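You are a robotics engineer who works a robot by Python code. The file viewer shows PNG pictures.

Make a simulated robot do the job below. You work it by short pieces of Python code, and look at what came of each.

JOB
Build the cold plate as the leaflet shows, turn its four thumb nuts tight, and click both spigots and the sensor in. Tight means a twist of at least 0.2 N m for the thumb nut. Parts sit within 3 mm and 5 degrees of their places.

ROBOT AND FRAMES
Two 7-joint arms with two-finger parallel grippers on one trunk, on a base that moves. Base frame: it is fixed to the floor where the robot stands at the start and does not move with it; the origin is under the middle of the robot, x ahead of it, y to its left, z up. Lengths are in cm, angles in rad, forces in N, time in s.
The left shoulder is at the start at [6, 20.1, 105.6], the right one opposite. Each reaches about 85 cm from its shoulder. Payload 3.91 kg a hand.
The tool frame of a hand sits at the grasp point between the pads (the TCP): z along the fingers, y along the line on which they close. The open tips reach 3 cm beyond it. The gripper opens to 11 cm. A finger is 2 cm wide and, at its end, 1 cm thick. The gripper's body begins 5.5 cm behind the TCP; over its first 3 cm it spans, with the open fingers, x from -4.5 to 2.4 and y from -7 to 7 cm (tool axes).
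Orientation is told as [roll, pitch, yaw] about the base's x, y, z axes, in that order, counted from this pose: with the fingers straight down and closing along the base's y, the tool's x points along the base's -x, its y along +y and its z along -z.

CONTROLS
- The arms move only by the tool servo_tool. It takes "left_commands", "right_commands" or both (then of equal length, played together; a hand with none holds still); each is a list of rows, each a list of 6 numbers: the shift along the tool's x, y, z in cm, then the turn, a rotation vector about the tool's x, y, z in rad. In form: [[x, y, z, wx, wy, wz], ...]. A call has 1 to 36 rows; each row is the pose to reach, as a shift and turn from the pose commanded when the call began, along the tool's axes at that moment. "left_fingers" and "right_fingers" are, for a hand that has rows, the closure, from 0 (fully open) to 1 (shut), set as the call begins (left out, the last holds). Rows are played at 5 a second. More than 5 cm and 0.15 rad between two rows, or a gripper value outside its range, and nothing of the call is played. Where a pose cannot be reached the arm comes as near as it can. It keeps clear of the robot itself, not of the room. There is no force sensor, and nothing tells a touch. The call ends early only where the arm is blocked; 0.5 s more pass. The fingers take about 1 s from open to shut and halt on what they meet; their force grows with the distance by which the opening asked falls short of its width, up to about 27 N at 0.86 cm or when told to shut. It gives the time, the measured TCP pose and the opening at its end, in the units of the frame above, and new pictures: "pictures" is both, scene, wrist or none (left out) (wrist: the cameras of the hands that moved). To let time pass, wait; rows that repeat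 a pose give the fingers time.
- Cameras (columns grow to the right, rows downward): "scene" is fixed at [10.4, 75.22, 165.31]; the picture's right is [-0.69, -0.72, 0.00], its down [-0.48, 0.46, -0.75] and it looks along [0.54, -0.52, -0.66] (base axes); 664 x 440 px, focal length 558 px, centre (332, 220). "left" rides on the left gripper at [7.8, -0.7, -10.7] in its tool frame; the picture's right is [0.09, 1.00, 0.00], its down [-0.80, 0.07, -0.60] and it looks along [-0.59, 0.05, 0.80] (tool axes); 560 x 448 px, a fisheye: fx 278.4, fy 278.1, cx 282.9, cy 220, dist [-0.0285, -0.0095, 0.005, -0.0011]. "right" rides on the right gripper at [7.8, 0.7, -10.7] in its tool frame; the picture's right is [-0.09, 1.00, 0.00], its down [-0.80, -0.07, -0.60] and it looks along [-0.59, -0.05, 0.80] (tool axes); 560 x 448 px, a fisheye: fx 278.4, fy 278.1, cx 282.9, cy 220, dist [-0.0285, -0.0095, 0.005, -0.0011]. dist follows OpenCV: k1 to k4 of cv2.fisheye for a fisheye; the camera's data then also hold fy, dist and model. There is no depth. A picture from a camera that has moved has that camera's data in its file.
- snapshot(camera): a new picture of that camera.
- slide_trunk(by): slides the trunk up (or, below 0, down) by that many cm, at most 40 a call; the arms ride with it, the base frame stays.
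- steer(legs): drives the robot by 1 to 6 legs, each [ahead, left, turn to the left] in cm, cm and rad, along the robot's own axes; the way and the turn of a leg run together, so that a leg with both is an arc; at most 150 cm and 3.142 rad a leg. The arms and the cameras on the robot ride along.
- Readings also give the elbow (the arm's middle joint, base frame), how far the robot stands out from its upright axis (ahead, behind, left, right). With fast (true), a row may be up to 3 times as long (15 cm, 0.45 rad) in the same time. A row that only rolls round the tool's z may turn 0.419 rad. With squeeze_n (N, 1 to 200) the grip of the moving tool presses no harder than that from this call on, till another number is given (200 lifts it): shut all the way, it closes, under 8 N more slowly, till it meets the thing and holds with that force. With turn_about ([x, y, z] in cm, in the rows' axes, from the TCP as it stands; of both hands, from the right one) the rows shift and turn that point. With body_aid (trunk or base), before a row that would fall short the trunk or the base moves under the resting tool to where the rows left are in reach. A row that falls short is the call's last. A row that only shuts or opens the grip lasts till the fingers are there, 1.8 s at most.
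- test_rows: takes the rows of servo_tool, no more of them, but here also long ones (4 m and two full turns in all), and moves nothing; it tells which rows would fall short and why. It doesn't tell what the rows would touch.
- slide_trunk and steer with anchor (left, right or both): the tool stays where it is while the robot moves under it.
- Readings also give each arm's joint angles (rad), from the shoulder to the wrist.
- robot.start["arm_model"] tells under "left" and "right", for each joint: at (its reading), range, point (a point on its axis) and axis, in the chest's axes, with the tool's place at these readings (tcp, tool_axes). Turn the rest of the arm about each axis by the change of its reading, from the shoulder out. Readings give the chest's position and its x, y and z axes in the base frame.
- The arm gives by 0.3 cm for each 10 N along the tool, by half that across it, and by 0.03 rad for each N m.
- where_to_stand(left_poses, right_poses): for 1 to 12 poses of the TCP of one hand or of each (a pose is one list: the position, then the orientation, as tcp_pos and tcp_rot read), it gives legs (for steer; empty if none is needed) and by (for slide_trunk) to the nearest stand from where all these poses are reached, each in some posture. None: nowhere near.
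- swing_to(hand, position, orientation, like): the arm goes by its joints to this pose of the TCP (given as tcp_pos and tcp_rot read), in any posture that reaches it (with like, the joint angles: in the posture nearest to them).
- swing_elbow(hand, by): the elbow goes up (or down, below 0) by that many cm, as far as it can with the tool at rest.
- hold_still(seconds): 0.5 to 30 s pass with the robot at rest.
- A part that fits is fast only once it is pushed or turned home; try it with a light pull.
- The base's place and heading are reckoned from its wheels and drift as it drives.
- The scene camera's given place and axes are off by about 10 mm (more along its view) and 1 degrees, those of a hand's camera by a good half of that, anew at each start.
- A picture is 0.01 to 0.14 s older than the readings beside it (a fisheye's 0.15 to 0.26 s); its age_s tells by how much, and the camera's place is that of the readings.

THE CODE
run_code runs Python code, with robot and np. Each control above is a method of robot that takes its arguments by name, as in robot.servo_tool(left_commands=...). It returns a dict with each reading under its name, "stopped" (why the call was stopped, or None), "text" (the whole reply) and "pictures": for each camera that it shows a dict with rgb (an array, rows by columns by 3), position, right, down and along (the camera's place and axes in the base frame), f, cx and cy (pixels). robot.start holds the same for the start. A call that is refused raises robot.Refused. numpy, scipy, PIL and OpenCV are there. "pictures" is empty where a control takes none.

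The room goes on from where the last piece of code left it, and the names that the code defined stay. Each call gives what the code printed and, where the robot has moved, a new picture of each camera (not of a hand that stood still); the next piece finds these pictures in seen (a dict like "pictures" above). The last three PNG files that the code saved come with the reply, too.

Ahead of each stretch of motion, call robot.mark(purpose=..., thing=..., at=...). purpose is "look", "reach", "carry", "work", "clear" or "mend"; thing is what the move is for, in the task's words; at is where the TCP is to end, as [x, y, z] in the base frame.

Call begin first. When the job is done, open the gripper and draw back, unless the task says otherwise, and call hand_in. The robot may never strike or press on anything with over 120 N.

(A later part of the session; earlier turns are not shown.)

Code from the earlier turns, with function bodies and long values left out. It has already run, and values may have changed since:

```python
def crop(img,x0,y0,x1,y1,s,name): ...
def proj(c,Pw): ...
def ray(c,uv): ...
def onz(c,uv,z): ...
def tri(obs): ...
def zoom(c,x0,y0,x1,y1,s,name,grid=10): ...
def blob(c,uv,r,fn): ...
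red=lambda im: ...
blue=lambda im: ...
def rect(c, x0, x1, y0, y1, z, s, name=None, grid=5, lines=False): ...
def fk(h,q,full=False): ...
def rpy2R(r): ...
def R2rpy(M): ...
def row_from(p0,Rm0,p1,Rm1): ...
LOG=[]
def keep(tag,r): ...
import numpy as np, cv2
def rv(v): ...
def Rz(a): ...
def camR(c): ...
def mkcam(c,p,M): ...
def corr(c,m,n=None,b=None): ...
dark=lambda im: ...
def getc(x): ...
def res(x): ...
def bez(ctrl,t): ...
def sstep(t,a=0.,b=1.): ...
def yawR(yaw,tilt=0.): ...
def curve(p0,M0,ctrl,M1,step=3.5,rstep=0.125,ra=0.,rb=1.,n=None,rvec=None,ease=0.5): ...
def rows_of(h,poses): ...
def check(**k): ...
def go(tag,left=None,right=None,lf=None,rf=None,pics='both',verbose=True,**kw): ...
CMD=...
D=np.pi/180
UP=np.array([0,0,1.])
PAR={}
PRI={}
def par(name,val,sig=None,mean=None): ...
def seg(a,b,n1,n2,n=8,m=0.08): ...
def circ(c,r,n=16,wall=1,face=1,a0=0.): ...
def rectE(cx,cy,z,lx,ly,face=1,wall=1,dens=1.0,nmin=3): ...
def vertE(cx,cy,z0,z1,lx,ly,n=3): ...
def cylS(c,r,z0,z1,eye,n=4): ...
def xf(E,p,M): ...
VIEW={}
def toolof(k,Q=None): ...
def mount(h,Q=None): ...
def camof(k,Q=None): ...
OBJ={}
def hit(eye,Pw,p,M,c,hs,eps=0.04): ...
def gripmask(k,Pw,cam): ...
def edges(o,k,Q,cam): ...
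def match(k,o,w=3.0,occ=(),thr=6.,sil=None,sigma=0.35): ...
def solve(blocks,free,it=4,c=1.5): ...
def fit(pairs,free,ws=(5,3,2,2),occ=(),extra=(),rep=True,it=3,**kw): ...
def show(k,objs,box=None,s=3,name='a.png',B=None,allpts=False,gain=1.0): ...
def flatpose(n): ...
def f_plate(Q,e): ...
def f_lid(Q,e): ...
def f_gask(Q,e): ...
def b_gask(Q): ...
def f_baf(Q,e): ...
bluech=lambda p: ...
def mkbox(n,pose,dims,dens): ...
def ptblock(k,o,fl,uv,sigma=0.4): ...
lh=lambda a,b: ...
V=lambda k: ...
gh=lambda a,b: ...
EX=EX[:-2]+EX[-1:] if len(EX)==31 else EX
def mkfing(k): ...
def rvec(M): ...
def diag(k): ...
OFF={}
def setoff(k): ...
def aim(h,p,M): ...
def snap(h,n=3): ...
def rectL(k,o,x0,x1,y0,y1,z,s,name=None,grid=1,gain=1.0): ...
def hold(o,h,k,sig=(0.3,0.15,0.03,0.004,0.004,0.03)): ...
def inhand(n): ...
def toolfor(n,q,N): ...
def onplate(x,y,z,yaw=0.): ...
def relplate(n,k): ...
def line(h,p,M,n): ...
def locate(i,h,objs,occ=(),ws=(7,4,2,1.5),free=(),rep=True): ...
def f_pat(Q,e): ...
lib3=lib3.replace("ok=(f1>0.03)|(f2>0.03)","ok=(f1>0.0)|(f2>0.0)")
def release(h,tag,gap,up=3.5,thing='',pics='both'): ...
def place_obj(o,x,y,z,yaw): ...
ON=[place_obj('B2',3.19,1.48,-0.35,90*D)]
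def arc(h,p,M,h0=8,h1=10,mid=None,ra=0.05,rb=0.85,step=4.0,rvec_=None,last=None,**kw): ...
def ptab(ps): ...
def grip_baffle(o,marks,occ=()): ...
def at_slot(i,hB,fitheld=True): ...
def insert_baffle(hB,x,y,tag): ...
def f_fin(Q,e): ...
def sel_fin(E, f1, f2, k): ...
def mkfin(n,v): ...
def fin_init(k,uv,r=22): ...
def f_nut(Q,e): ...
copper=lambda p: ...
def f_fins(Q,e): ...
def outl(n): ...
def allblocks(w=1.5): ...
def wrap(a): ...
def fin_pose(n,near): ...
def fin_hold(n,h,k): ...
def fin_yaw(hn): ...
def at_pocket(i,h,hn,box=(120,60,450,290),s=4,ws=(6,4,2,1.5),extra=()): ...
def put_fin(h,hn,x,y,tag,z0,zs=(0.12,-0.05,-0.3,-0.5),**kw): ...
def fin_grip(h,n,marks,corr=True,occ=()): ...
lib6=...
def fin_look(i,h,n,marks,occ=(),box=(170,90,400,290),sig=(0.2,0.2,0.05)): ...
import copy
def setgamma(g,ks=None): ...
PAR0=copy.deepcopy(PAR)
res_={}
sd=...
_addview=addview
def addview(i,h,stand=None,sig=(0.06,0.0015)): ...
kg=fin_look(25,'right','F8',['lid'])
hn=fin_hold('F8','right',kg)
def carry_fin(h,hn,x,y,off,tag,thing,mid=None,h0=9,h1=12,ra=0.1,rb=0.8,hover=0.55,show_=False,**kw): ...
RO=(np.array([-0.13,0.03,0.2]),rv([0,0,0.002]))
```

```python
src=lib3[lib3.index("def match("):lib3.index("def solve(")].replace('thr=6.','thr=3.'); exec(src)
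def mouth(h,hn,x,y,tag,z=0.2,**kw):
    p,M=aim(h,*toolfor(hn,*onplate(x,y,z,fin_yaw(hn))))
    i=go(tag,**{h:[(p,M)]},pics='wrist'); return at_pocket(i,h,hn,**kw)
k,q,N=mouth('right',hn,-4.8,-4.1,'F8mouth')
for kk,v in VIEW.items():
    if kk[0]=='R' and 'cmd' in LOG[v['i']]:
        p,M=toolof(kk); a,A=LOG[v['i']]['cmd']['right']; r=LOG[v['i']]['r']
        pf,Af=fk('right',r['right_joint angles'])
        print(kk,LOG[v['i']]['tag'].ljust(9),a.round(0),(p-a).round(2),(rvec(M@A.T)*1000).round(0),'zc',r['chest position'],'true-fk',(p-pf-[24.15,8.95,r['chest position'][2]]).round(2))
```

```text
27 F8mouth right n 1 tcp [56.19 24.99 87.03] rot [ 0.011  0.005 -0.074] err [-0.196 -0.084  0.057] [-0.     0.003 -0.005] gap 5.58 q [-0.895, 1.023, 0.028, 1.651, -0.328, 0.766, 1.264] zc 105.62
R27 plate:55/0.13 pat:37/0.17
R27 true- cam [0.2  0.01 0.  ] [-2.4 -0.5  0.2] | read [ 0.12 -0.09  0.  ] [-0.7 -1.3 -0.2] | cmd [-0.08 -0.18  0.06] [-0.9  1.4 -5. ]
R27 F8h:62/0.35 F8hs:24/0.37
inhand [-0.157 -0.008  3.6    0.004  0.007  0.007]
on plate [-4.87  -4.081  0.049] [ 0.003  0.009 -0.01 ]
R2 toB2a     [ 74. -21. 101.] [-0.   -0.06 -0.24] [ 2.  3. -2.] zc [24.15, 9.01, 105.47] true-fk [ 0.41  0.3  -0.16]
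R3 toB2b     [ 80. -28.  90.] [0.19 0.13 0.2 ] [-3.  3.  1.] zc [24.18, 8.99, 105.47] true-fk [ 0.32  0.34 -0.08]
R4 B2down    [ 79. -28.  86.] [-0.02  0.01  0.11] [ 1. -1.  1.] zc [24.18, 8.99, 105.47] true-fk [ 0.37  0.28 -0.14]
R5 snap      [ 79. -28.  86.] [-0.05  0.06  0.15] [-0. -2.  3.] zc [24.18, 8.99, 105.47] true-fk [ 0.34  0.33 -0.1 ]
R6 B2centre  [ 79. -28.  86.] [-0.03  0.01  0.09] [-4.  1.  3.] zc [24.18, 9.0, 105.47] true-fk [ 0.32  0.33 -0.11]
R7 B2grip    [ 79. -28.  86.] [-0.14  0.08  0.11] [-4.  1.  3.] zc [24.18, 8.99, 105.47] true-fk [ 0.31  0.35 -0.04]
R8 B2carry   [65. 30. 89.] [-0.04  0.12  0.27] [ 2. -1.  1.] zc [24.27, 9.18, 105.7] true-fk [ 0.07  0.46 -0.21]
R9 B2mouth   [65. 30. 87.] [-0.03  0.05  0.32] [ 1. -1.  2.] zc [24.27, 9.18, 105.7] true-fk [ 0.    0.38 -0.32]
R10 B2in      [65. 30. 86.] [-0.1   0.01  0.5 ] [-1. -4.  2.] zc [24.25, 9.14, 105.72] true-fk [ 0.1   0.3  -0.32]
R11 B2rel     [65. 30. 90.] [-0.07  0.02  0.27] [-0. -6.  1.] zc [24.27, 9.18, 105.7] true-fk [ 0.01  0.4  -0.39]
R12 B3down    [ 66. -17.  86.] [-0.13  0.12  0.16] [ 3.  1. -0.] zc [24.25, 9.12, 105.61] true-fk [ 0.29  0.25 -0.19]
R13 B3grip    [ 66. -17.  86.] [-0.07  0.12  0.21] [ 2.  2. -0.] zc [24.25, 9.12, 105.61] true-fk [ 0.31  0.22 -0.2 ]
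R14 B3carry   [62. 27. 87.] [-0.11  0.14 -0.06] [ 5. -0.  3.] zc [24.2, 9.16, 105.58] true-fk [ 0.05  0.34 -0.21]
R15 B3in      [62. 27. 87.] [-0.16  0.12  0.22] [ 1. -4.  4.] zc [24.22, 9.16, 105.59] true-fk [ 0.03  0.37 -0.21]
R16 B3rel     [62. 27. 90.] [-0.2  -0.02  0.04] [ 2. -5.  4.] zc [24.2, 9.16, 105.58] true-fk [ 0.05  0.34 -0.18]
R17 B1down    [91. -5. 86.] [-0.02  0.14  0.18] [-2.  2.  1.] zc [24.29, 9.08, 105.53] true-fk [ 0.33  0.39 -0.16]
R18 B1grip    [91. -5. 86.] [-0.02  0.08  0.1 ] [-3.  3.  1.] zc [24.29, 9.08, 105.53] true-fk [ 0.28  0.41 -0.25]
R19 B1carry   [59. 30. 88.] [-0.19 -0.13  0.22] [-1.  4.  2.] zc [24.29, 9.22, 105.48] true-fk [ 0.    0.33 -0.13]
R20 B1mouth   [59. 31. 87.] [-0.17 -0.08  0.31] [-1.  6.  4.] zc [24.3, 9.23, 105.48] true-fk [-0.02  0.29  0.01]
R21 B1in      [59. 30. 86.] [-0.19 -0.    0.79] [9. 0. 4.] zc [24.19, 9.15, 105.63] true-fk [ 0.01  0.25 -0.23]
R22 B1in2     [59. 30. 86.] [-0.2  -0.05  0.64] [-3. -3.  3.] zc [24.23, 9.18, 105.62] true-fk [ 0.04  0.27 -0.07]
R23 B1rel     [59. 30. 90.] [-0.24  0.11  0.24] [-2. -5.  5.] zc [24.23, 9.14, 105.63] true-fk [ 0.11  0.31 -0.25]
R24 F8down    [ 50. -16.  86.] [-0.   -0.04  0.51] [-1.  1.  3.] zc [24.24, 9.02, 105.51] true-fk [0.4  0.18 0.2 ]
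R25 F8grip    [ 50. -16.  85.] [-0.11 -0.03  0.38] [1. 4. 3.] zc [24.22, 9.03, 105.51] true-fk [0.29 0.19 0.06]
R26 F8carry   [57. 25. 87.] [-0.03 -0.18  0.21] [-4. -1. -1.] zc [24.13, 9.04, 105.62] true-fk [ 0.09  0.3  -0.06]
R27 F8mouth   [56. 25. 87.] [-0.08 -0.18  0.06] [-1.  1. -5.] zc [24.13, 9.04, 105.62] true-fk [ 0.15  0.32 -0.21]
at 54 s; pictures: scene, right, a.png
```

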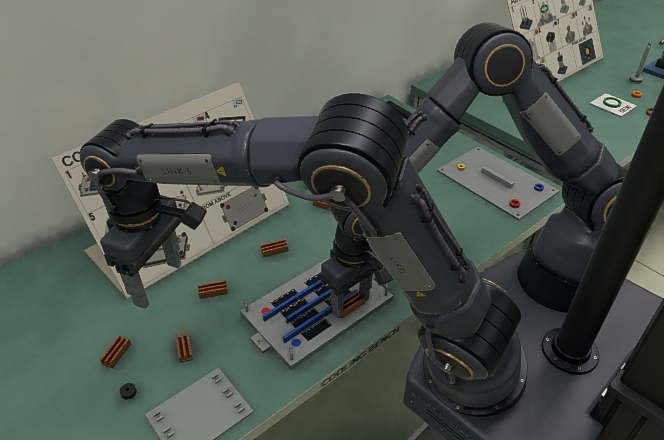

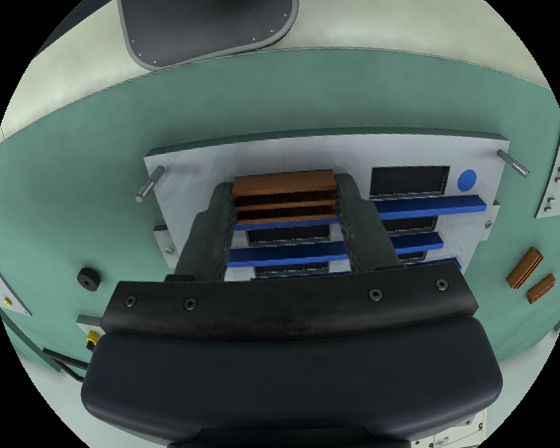

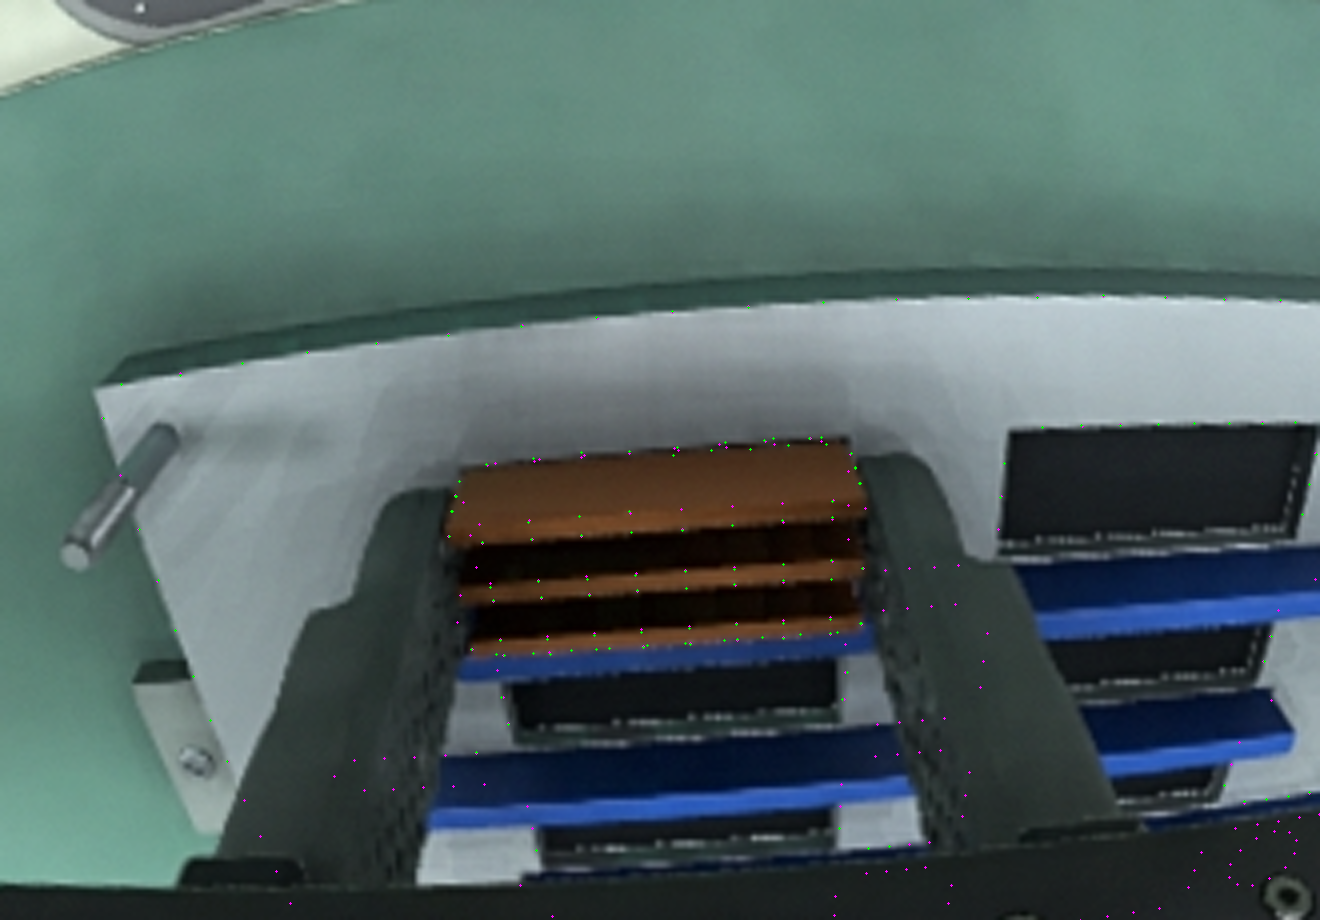

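```python
k,q,N=put_fin('right',hn,-4.8,-4.1,'F8in',q[2],zs=(0.08,-0.15,-0.4))
```

```text
28 F8in right n 3 tcp [56.32 24.86 86.61] rot [ 0.006 -0.011 -0.061] err [-0.104 -0.2    0.088] [-0.003 -0.005 -0.002] gap 5.58 q [-0.908, 1.033, 0.019, 1.649, -0.342, 0.756, 1.265] zc 105.62
R28 plate:54/0.17 pat:36/0.13
R28 true- cam [ 0.16 -0.08  0.23] [ 0.8 -0.6 -0.4] | read [0.03 0.07 0.18] [ 2.4 -1.2 -0.6] | cmd [-0.07 -0.13  0.27] [-0.4 -5.8 -2.4]
R28 F8h:59/0.31 F8hs:21/0.34
inhand [-0.14  -0.002  3.579 -0.002  0.008 -0.001]
on plate [-4.791 -4.044 -0.166] [ 0.007 -0.006  0.01 ]
at 55 s; pictures: scene, right, a.png
```

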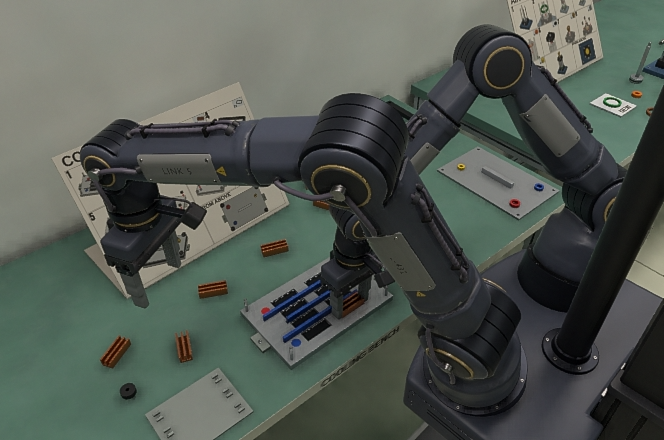

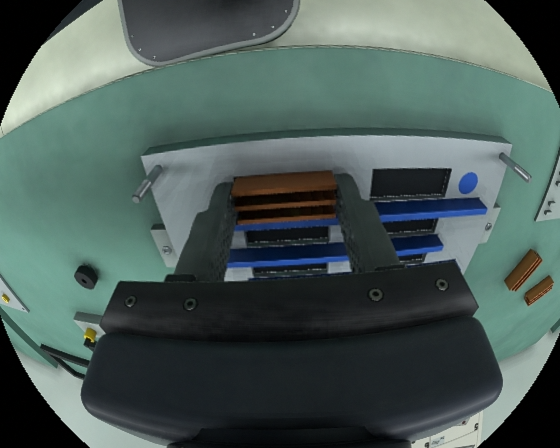

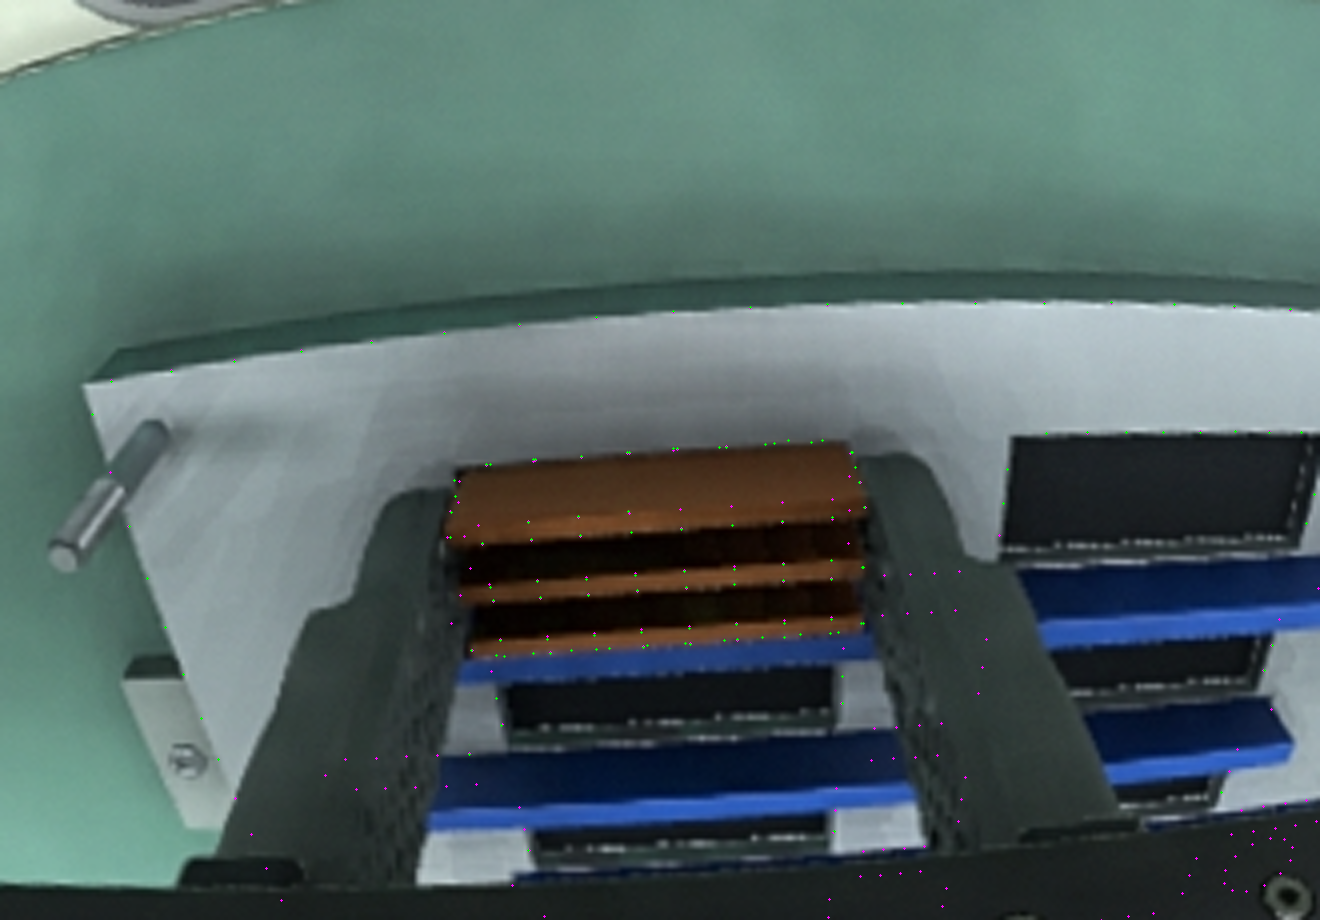

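```python
def f_fint(Q,e):
    l,w,h,t=Q['finD']; o=[]
    for y in (-(w-t)/2,0,(w-t)/2):
        for s in (1,-1):
            o.append(seg([-l/2,y+s*t/2,h],[l/2,y+s*t/2,h],UP,np.array([0,s,0.]),8,0.08))
            o.append(seg([s*l/2,y-t/2,h],[s*l/2,y+t/2,h],UP,np.array([s,0,0.]),1,0.5))
    o.append(vertE(0,0,0.3,h,l,w)); return np.vstack(o)
def fin_release(h,n,x,y,thing,box=(120,60,450,290),s=4):
    i=release(h,n+'rel',6.8,up=3.0,thing=thing)
    pn=place_obj(n,x,y,-0.25,90*D); OBJ[pn]['fn']=f_fint; OBJ[pn].pop('nogrip',None); PRI[pn]=(PRI[pn][0],np.array([.15,.15,.2,.05,.05,.05])); ON.append(pn)
    k,B,sd=locate(i,h,['plate','pat'],occ=ON,ws=(4,2,1.5))
    B2_,sd=fit([(k,pn)],[pn],ws=(3,2,1.5),occ=ON); print(pn,PAR[pn],sd[pn])
    show(k,['plate','pat',pn],box,s,'a.png',B=B+B2_,gain=1.2); return k
k=fin_release('right','F8',-4.8,-4.1,'fin block 1')
```

```text
29 F8rel right n 4 tcp [56.27 25.03 89.7 ] rot [ 0.01  -0.002 -0.061] err [-0.154 -0.03   0.178] [ 0.002  0.004 -0.002] gap 6.76 q [-0.906, 0.972, 0.037, 1.637, -0.319, 0.831, 1.246] zc 105.62
R29 plate:55/0.12 pat:58/0.23
R29 true- cam [ 0.14 -0.1  -0.25] [-2.1 -1.6 -0.5] | read [ 0.08  0.01 -0.14] [-1.6 -3.5 -0.4] | cmd [-0.07 -0.02  0.04] [ 0.1  0.7 -2.1]
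R29 F8p:60/0.33
F8p [-4.848 -4.051 -0.369 -0.004  0.011  0.006] [0.03  0.023 0.039 0.019 0.009 0.01 ]
at 57 s; pictures: scene, right, a.png
```

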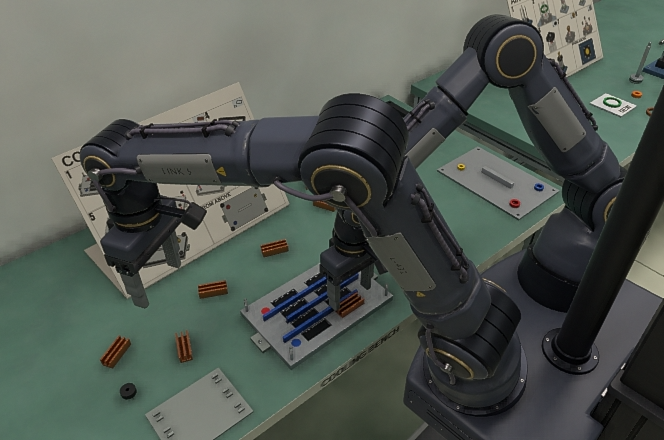

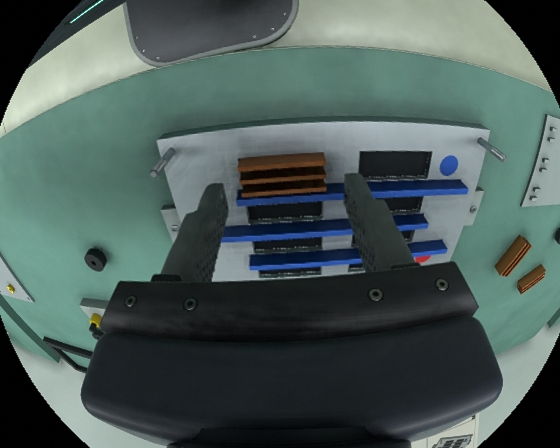

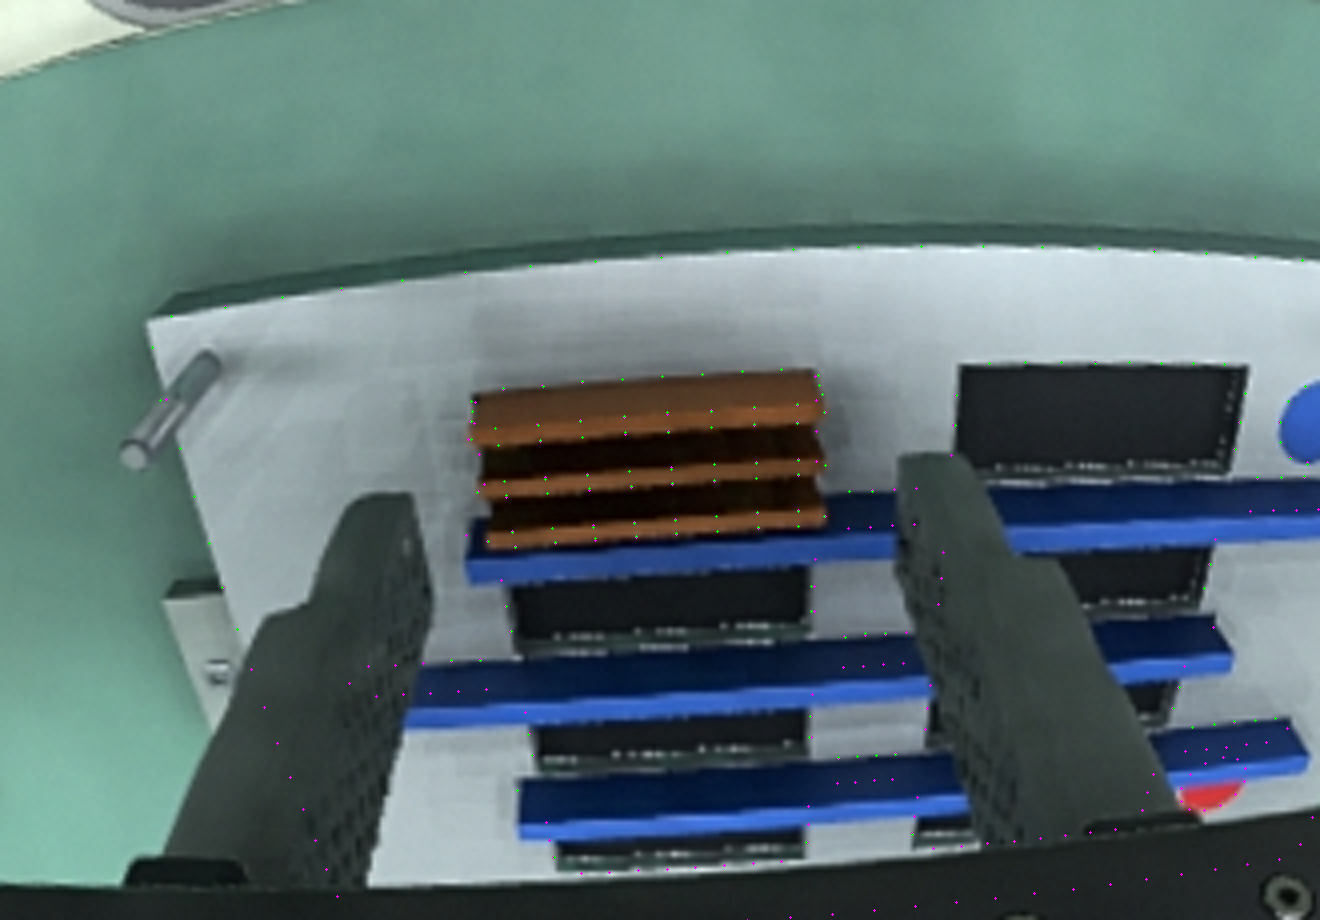

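```python
for n in ('B1p','B2p','B3p'):
    OBJ[n]['fn']=lambda Q,e: rectE(0,0,Q['bafT'][2],Q['bafT'][0],Q['bafT'][1],dens=(24,3)); OBJ[n].pop('chan',None); OBJ[n]['sil']=False
    OBJ[n]['names']=[n,'plate','plateD','zt','bafT']; PRI[n]=(PAR[n].copy(),np.array([.1,.1,1e-6,1e-6,1e-6,.01]))
par('bafT',[17.7,0.54,1.68],0.1)
PAR['bafD']=np.array([17.68,0.55,1.68])
vs=['R26','R27','R28','R29','R23','R19','R20','R16']
prs=[(kk,n) for kk in vs for n in ('B1p','B2p','B3p') if not (n=='B1p' and kk in('R19','R20','R16'))]
Bs=[b for b in (match(kk,o,2,VIEW[kk]['occ']) for kk,o in prs) if b]; solve(Bs,['B1p','B2p','B3p','bafT'])
Bs=[b for b in (match(kk,o,1.5,VIEW[kk]['occ']) for kk,o in prs) if b]; sd=solve(Bs,['B1p','B2p','B3p','bafT'])
for n in ('B1p','B2p','B3p','bafT'): print(n,PAR[n],sd[n])
print([(b['k'],b['o'],len(b['I']),round(float(np.median(np.abs(b['f'](PAR)))*.35*1.48),2)) for b in Bs])
PAR['bafD']=PAR['bafT'].copy()
def setoff(k):
    v=VIEW[k]; p,M=toolof(k); a,A=LOG[v['i']]['cmd'][v['h']]; w=rvec(M@A.T)
    OFF[v['h']]=(p-a,rv([0.4*w[0],0.4*w[1],w[2]]))
def fin_hold(n,h,k):
    hn=hold(n,h,k,sig=(0.03,0.03,0.02,0.002,0.002,0.002)); ob=dict(OBJ[hn]); ob.update(fn=f_fins,sil=True,chan=copper); OBJ[hn+'s']=ob; return hn
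OFF['right']=(np.array([-0.05,0.1,0.15]),rv([0,0,0.001]))
p,M=aim('right',*fin_pose('F5',-1.2))
pr=arc('right',p,M,h0=9,h1=15,last=0.6); ptab(pr); t=check(right=pr); print(t)
```

```text
B1p [-3.209  1.528 -0.3    0.     0.    -0.   ] [0.005 0.039 0.    0.    0.    0.001]
B2p [ 3.179  1.483 -0.3    0.     0.     0.   ] [0.005 0.038 0.    0.    0.    0.001]
B3p [-0.02  -1.608 -0.3    0.     0.     0.   ] [0.004 0.039 0.    0.    0.    0.001]
bafT [17.679  0.518  1.596] [0.076 0.004 0.006]
[('R26', 'B1p', 12, 0.19), ('R26', 'B3p', 16, 0.39), ('R27', 'B1p', 12, 0.18), ('R27', 'B3p', 15, 0.35), ('R28', 'B1p', 12, 0.23), ('R28', 'B3p', 14, 0.27), ('R29', 'B1p', 22, 0.21), ('R29', 'B2p', 20, 0.2), ('R29', 'B3p', 15, 0.29), ('R23', 'B1p', 25, 0.64), ('R23', 'B2p', 28, 0.05), ('R23', 'B3p', 29, 0.23), ('R19', 'B2p', 24, 0.11), ('R19', 'B3p', 29, 0.25), ('R20', 'B2p', 24, 0.11), ('R20', 'B3p', 29, 0.16), ('R16', 'B2p', 16, 0.26), ('R16', 'B3p', 24, 0.6)]
[[57.172 24.525 91.897  0.009 -0.006 -0.068]
 [59.042 23.188 93.76   0.008 -0.006 -0.136]
 [61.443 21.472 95.09   0.008 -0.005 -0.234]
 [63.834 19.764 95.938  0.007 -0.004 -0.345]
 [66.162 18.1   96.475  0.006 -0.003 -0.461]
 [68.469 16.451 96.782  0.006 -0.002 -0.582]
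 [70.789 14.794 96.879  0.005 -0.001 -0.704]
 [73.152 13.105 96.747  0.004 -0.001 -0.826]
 [75.596 11.358 96.313  0.003 -0.    -0.947]
 [78.169  9.519 95.387  0.001 -0.    -1.063]
 [80.638  7.754 93.618  0.001 -0.    -1.164]
 [82.232  6.615 91.012 -0.     0.    -1.217]
 [82.796  6.212 88.133 -0.     0.    -1.217]
 [82.847  6.176 86.136  0.     0.    -1.217]
 [82.862  6.165 85.536 -0.     0.    -1.217]]
every row is in reach
at 57 s; pictures: scene
```

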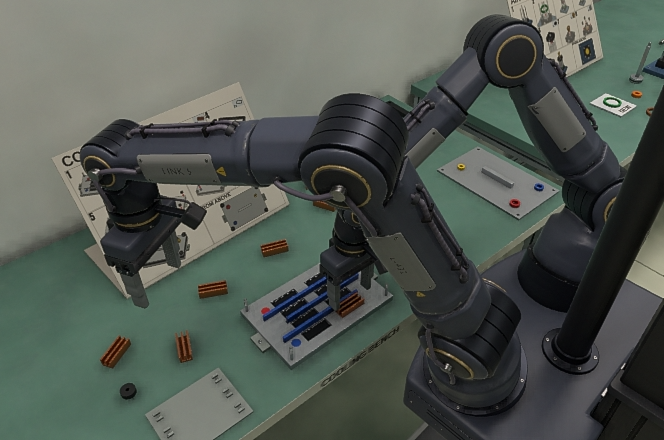

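```python
robot.mark(purpose='reach',thing='fin block 2',at=[float(v) for v in p])
i=go('F5down',right=pr,rf=6.8); k=fin_look(i,'right','F5',['hold','F6','N3','N4'])
```

```text
30 F5down right n 15 tcp [82.8   6.15 85.41] rot [-0.003  0.002 -1.215] err [-0.062 -0.015 -0.126] [0.001 0.004 0.002] gap 6.76 q [-0.426, 1.152, -0.26, 1.112, -0.113, 1.002, 1.592] zc 105.52
R30 hold:26/0.15 F5s:32/0.25 F5:67/0.25
R30 true- cam [ 0.05 -0.17  0.34] [ 1.8 -1.2  1.7] | read [ 0.03 -0.09  0.24] [ 0.  -0.8  2.2] | cmd [-0.03 -0.1   0.11] [0.9 2.7 4.3]
fin in tool [0.18  0.107 3.58 ] yaw off 0.0006 sd z 0.015
at 61 s; pictures: scene, right, a.png
```

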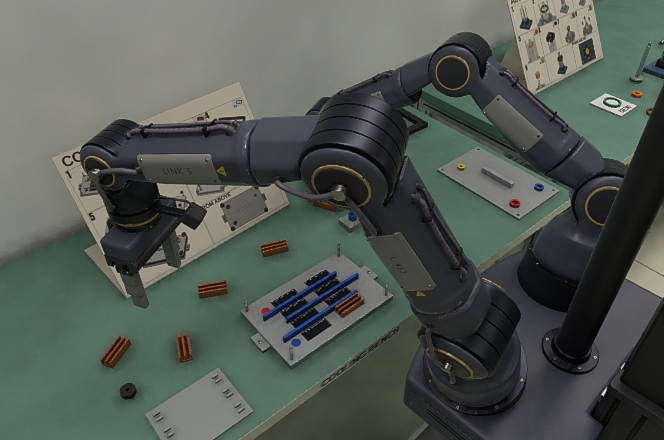

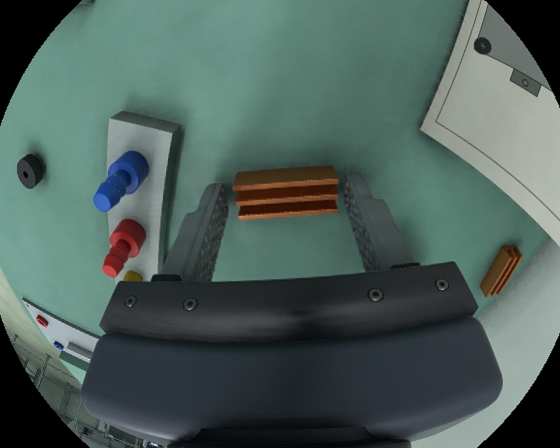

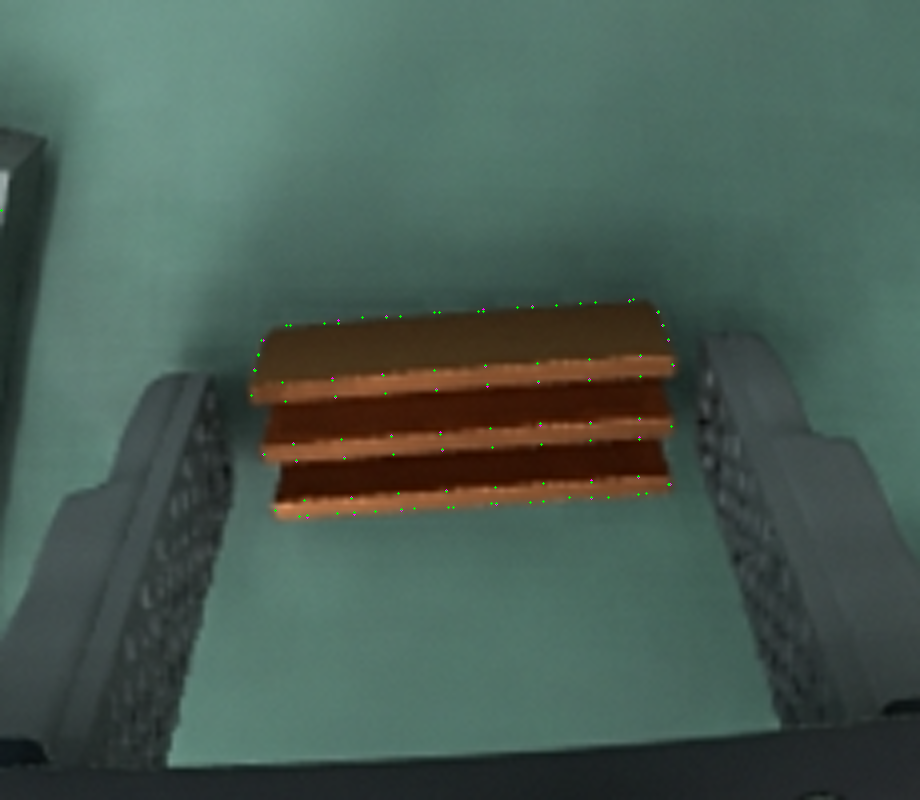

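```python
k30=k
par('F7',PAR['F7'],[.3,.3,.1]); B,sd=fit([(k30,'F7s'),('R1','F7s'),('S0','F7s')],['F7'],ws=(4,2,1.5)); print(PAR['F7'],sd)
kg=fin_grip('right','F5',['hold'])
hn=fin_hold('F5','right',kg)
BAF=['B1p','B2p','B3p']
if abs(LOG[-1]['r']['right_finger_gap']-5.59)<0.1:
    RO=(np.array([-0.08,-0.05,0.17]),rv([0,0,0.0]))
    k,q,N=carry_fin('right',hn,-1.6,-4.1,RO,'F5carry','fin block 2 to its pocket',h0=15,h1=13,ra=0.2,hover=0.5,show_=True,extra=BAF)
```

```text
R30 F7s:34/0.27
R1 F7s:15/1.08
S0 F7s:13/0.83
[105.743   4.017  -1.281] {'F7': array([0.017, 0.013, 0.009])}
corr [0.027 0.209 0.04 ]
31 F5grip right n 2 tcp [82.82  6.3  85.56] rot [ 0.     0.003 -1.216] err [-0.069 -0.074 -0.016] [0.003 0.002 0.002] gap 5.58 q [-0.429, 1.15, -0.258, 1.114, -0.112, 1.002, 1.593] zc 105.52
R31 hold:26/0.18 F5s:32/0.26 F5:68/0.34
R31 true- cam [ 0.12 -0.11  0.13] [ 0.7 -2.1  2.6] | read [-0.03 -0.03  0.04] [ 0.3 -1.5  2.8] | cmd [-0.1  -0.1   0.02] [3.5 0.6 4.6]
fin in tool [-0.023 -0.005  3.532] yaw off 0.0035 sd z 0.016
[[82.6    6.603 88.196  0.001 -0.001 -1.218]
 [81.552  7.434 90.885  0.001 -0.001 -1.218]
 [79.708  8.897 93.219  0.001 -0.001 -1.184]
 [77.775 10.43  94.692  0.001 -0.    -1.073]
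 [76.056 11.793 95.581  0.001  0.    -0.955]
 [74.42  13.091 96.18   0.001  0.001 -0.832]
 [72.816 14.364 96.58   0.001  0.001 -0.707]
 [71.212 15.636 96.82   0.001  0.001 -0.581]
 [69.579 16.931 96.911  0.001  0.002 -0.456]
 [67.878 18.281 96.841  0.001  0.002 -0.334]
 [66.037 19.741 96.557  0.001  0.002 -0.216]
 [63.85  21.475 95.863  0.001  0.003 -0.104]
 [61.529 23.316 94.378  0.002  0.003 -0.071]
 [60.068 24.475 92.055  0.002  0.003 -0.071]
 [59.78  24.703 89.444  0.002  0.003 -0.071]
 [59.78  24.703 88.444  0.002  0.003 -0.071]
 [59.78  24.703 87.644  0.002  0.003 -0.071]
 [59.78  24.703 87.244  0.002  0.003 -0.071]]
every row is in reach
32 F5carry right n 18 tcp [59.66 24.83 87.35] rot [ 0.005  0.007 -0.07 ] err [-0.12   0.127  0.106] [0.004 0.004 0.001] gap 5.58 q [-0.84, 1.051, 0.026, 1.557, -0.33, 0.833, 1.19] zc 105.5
R32 plate:67/0.18 pat:50/0.18 B1p:54/0.29 B2p:42/0.27 B3p:20/0.48
R32 true- cam [0.07 0.   0.13] [-2.8 -0.  -0.7] | read [ 0.   -0.01  0.09] [-3.9  0.2 -1.3] | cmd [-0.12  0.12  0.19] [-0.1  4.2 -0.4]
R32 F5h:53/0.41 F5hs:16/0.55
inhand [-0.044 -0.004  3.542 -0.     0.    -0.   ]
on plate [-1.645 -3.933  0.512] [-0.     0.005 -0.   ]
at 66 s; pictures: scene, right, a.png
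```

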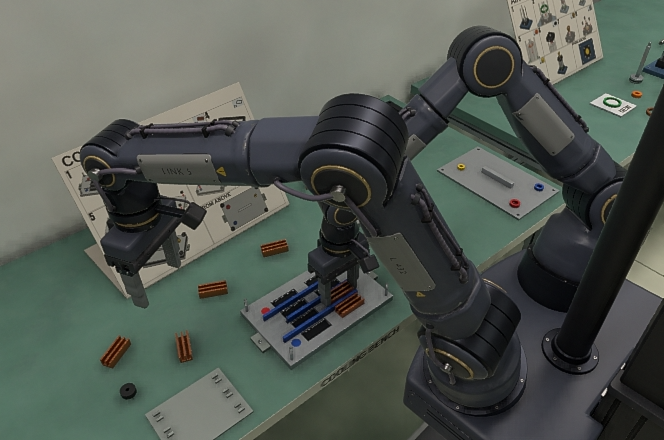

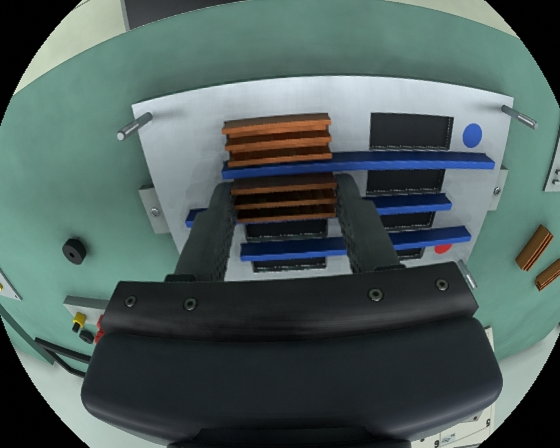

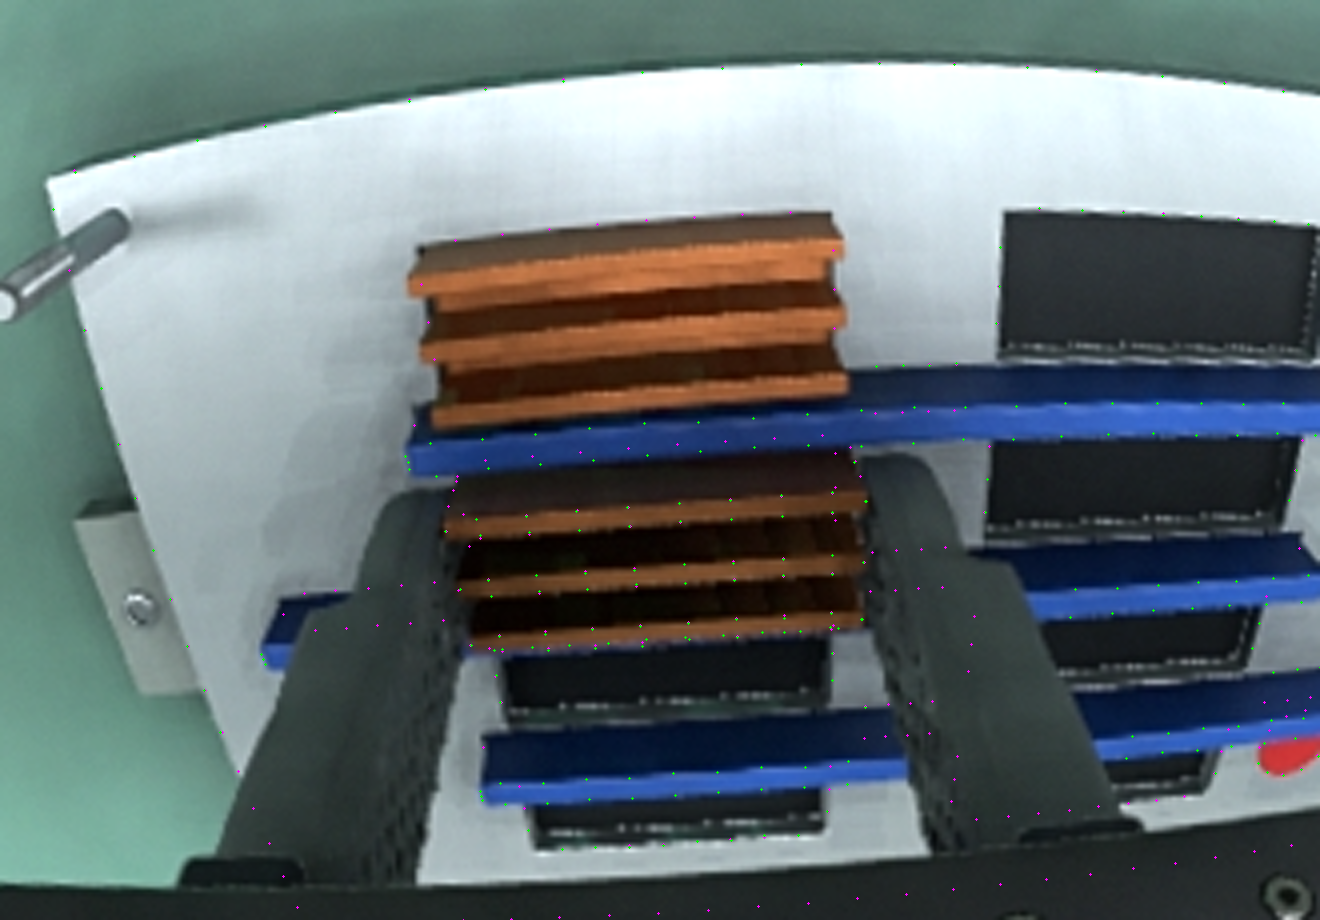

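```python
k,q,N=put_fin('right',hn,-1.6,-4.1,'F5in',q[2],zs=(0.3,0.15,-0.1,-0.45),extra=BAF)
```

```text
33 F5in right n 4 tcp [59.73 24.67 86.43] rot [-0.002  0.001 -0.071] err [-0.067  0.137  0.148] [-0.004  0.001 -0.   ] gap 5.58 q [-0.843, 1.065, 0.016, 1.56, -0.337, 0.815, 1.196] zc 105.48
R33 plate:68/0.23 pat:41/0.19 B1p:54/0.32 B2p:42/0.32 B3p:26/0.28
R33 true- cam [-0.   -0.04  0.17] [-4.5  1.6  0.3] | read [-0.05 -0.05  0.27] [-4.1 -0.5 -1. ] | cmd [-0.12  0.09  0.42] [-7.7  0.  -1. ]
R33 F5h:52/0.36 F5hs:15/0.42
inhand [-0.04  -0.005  3.54   0.     0.001 -0.   ]
on plate [-1.597 -4.158 -0.218] [-0.008 -0.001 -0.001]
at 67 s; pictures: scene, right, a.png
```

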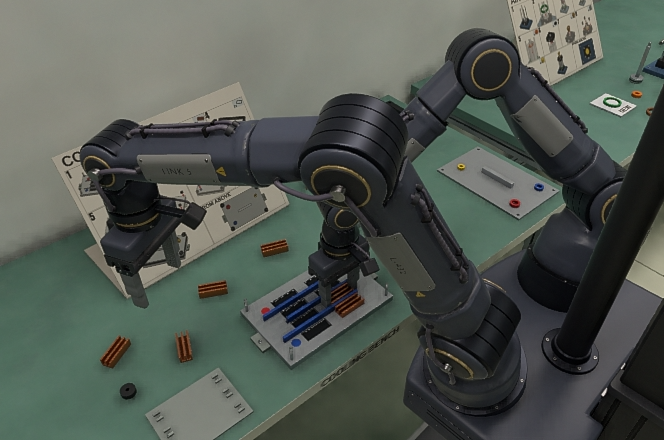

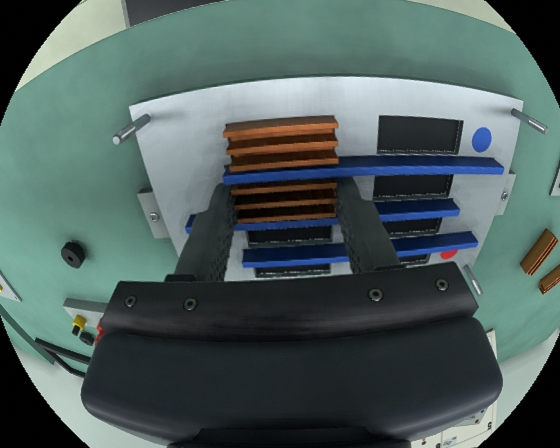

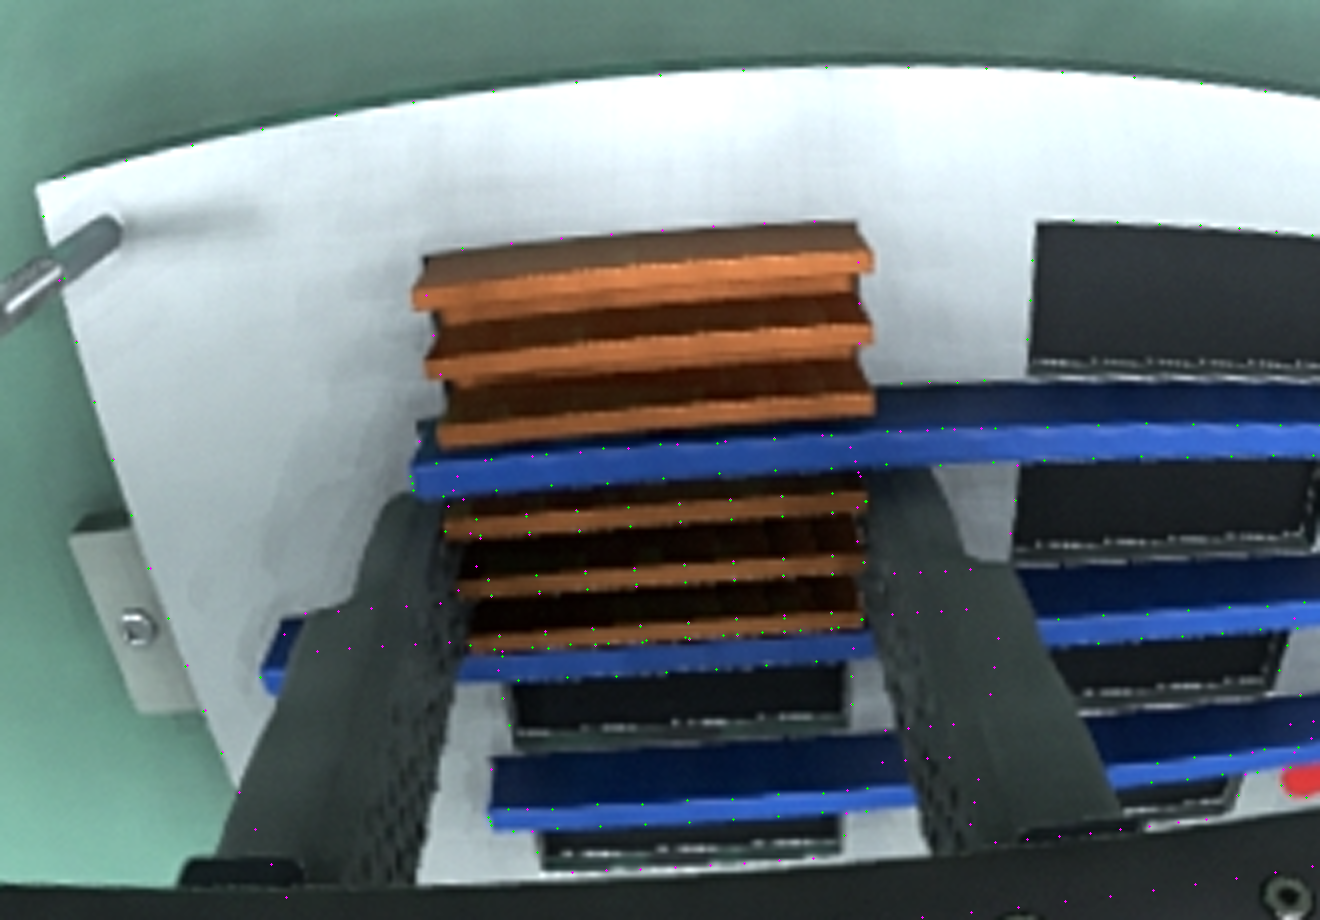

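```python
k=fin_release('right','F5',-1.6,-4.1,'fin block 2')
OFF['right']=(np.array([-0.05,0.0,0.12]),rv([0,0,0.002]))
p,M=aim('right',*fin_pose('F6',0.9))
p0,M0=CMD['right']; top=p+[-0.1,0,3]
pr=curve(p0,M0,[p0+UP*10,top+[-6,0,10],top+[-0.3,0,3],top],M,step=4,ra=0.05,rb=0.85)+[(p+UP*1.6,M),(p+UP*0.5,M),(p,M)]
ptab(pr); t=check(right=pr); print(t)
```

```text
34 F5rel right n 4 tcp [59.54 24.5  89.41] rot [-0.004  0.001 -0.07 ] err [-0.257 -0.033  0.128] [-0.006  0.001  0.001] gap 6.78 q [-0.853, 1.007, 0.026, 1.559, -0.323, 0.878, 1.189] zc 105.47
R34 plate:81/0.15 pat:57/0.23
R34 true- cam [ 0.07 -0.15 -0.12] [-0.4 -0.2 -0.9] | read [-0.06  0.04 -0.14] [-1.6 -1.8 -1.1] | cmd [-0.32  0.01 -0.01] [-7.2 -1.1 -0.2]
R34 F5p:54/0.35
F5p [-1.668 -4.154 -0.393 -0.003  0.014  0.002] [0.039 0.025 0.049 0.019 0.01  0.01 ]
[[60.522 23.945 91.788  0.002  0.001 -0.063]
 [62.457 22.402 93.698  0.002  0.001 -0.004]
 [65.012 20.401 94.962  0.001  0.     0.085]
 [67.897 18.187 95.755  0.001  0.     0.199]
 [70.772 16.03  96.162  0.001  0.     0.322]
 [73.633 13.934 96.292  0.001  0.     0.449]
 [76.557 11.851 96.185  0.001  0.     0.577]
 [79.637  9.731 95.82   0.     0.     0.704]
 [82.874  7.607 95.138  0.    -0.     0.821]
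 [85.957  5.718 94.134  0.    -0.     0.911]
 [88.763  4.173 92.763  0.     0.     0.957]
 [91.081  3.132 90.927  0.     0.     0.957]
 [92.305  2.822 88.566  0.     0.     0.957]
 [92.405  2.822 87.166  0.     0.     0.957]
 [92.405  2.822 86.066  0.     0.     0.957]
 [92.405  2.822 85.566  0.     0.     0.957]]
every row is in reach
at 69 s; pictures: scene, right, a.png
```

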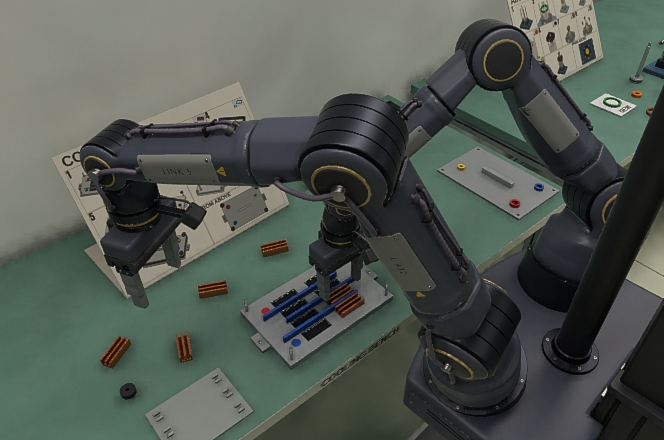

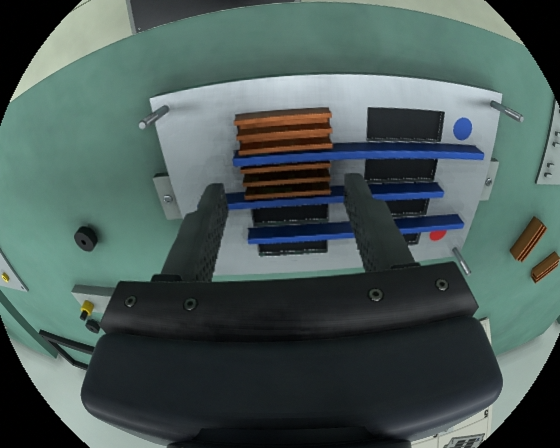

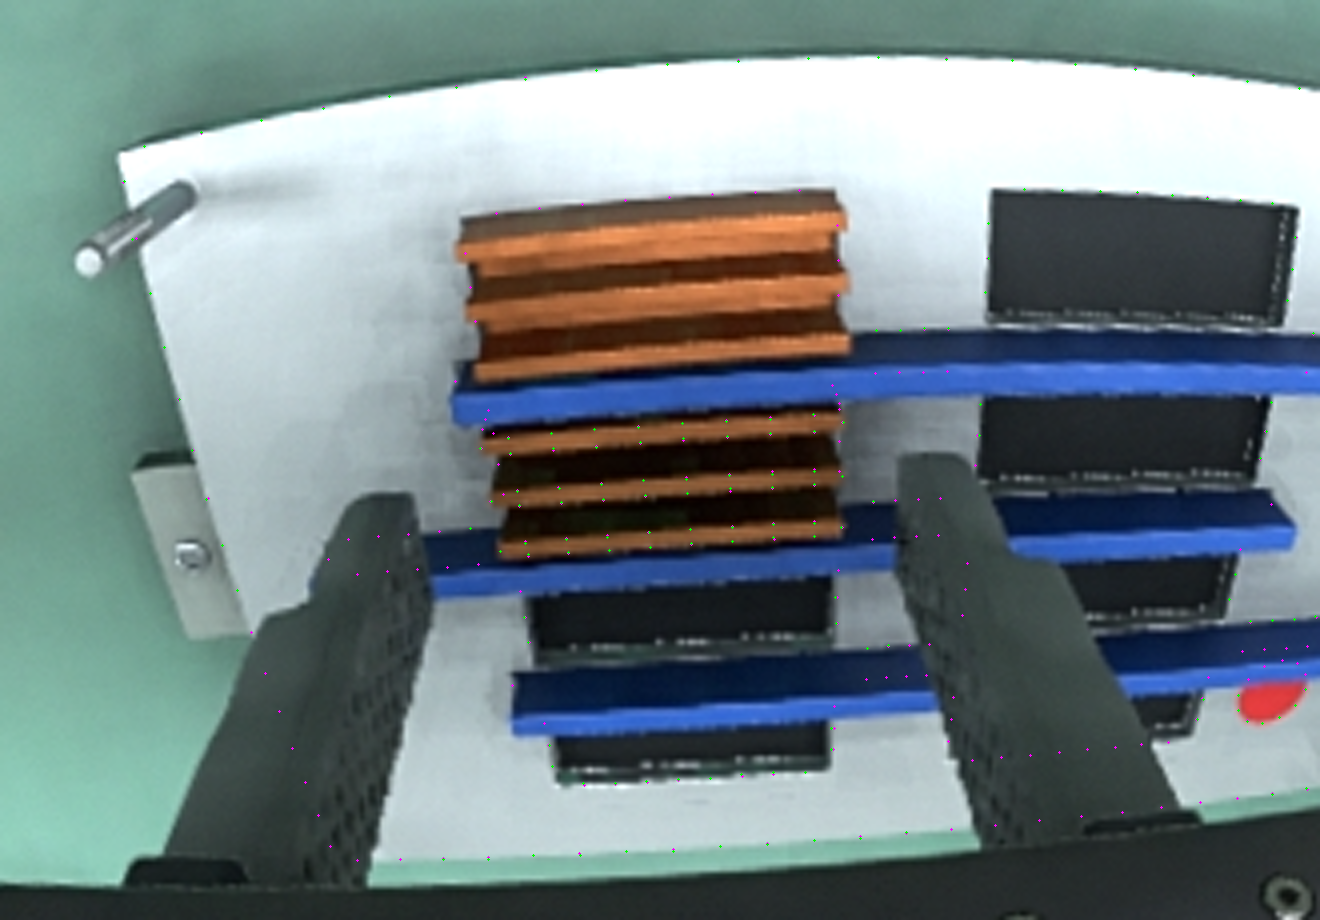

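```python
robot.mark(purpose='reach',thing='fin block 3',at=[float(v) for v in p])
i=go('F6down',right=pr,rf=6.8); k=fin_look(i,'right','F6',['N3','N4','gask'])
```

```text
35 F6down right n 16 tcp [92.38  2.75 85.68] rot [-0.004  0.     0.957] err [-0.025 -0.072  0.114] [-0.002 -0.003 -0.   ] gap 6.78 q [-0.169, 1.428, 0.173, 0.436, -0.525, 1.381, -0.627] zc 105.62
R35 gask:13/0.09 F6s:32/0.25 F6:67/0.27
R35 true- cam [-0.   -0.03  0.04] [-1.9  1.2 -0. ] | read [-0.01  0.04  0.02] [1.3 1.2 0.6] | cmd [-0.03 -0.03  0.14] [-1.1 -2.   0.4]
fin in tool [-0.105  0.026  3.638] yaw off -0.0025 sd z 0.016
at 72 s; pictures: scene, right, a.png
```

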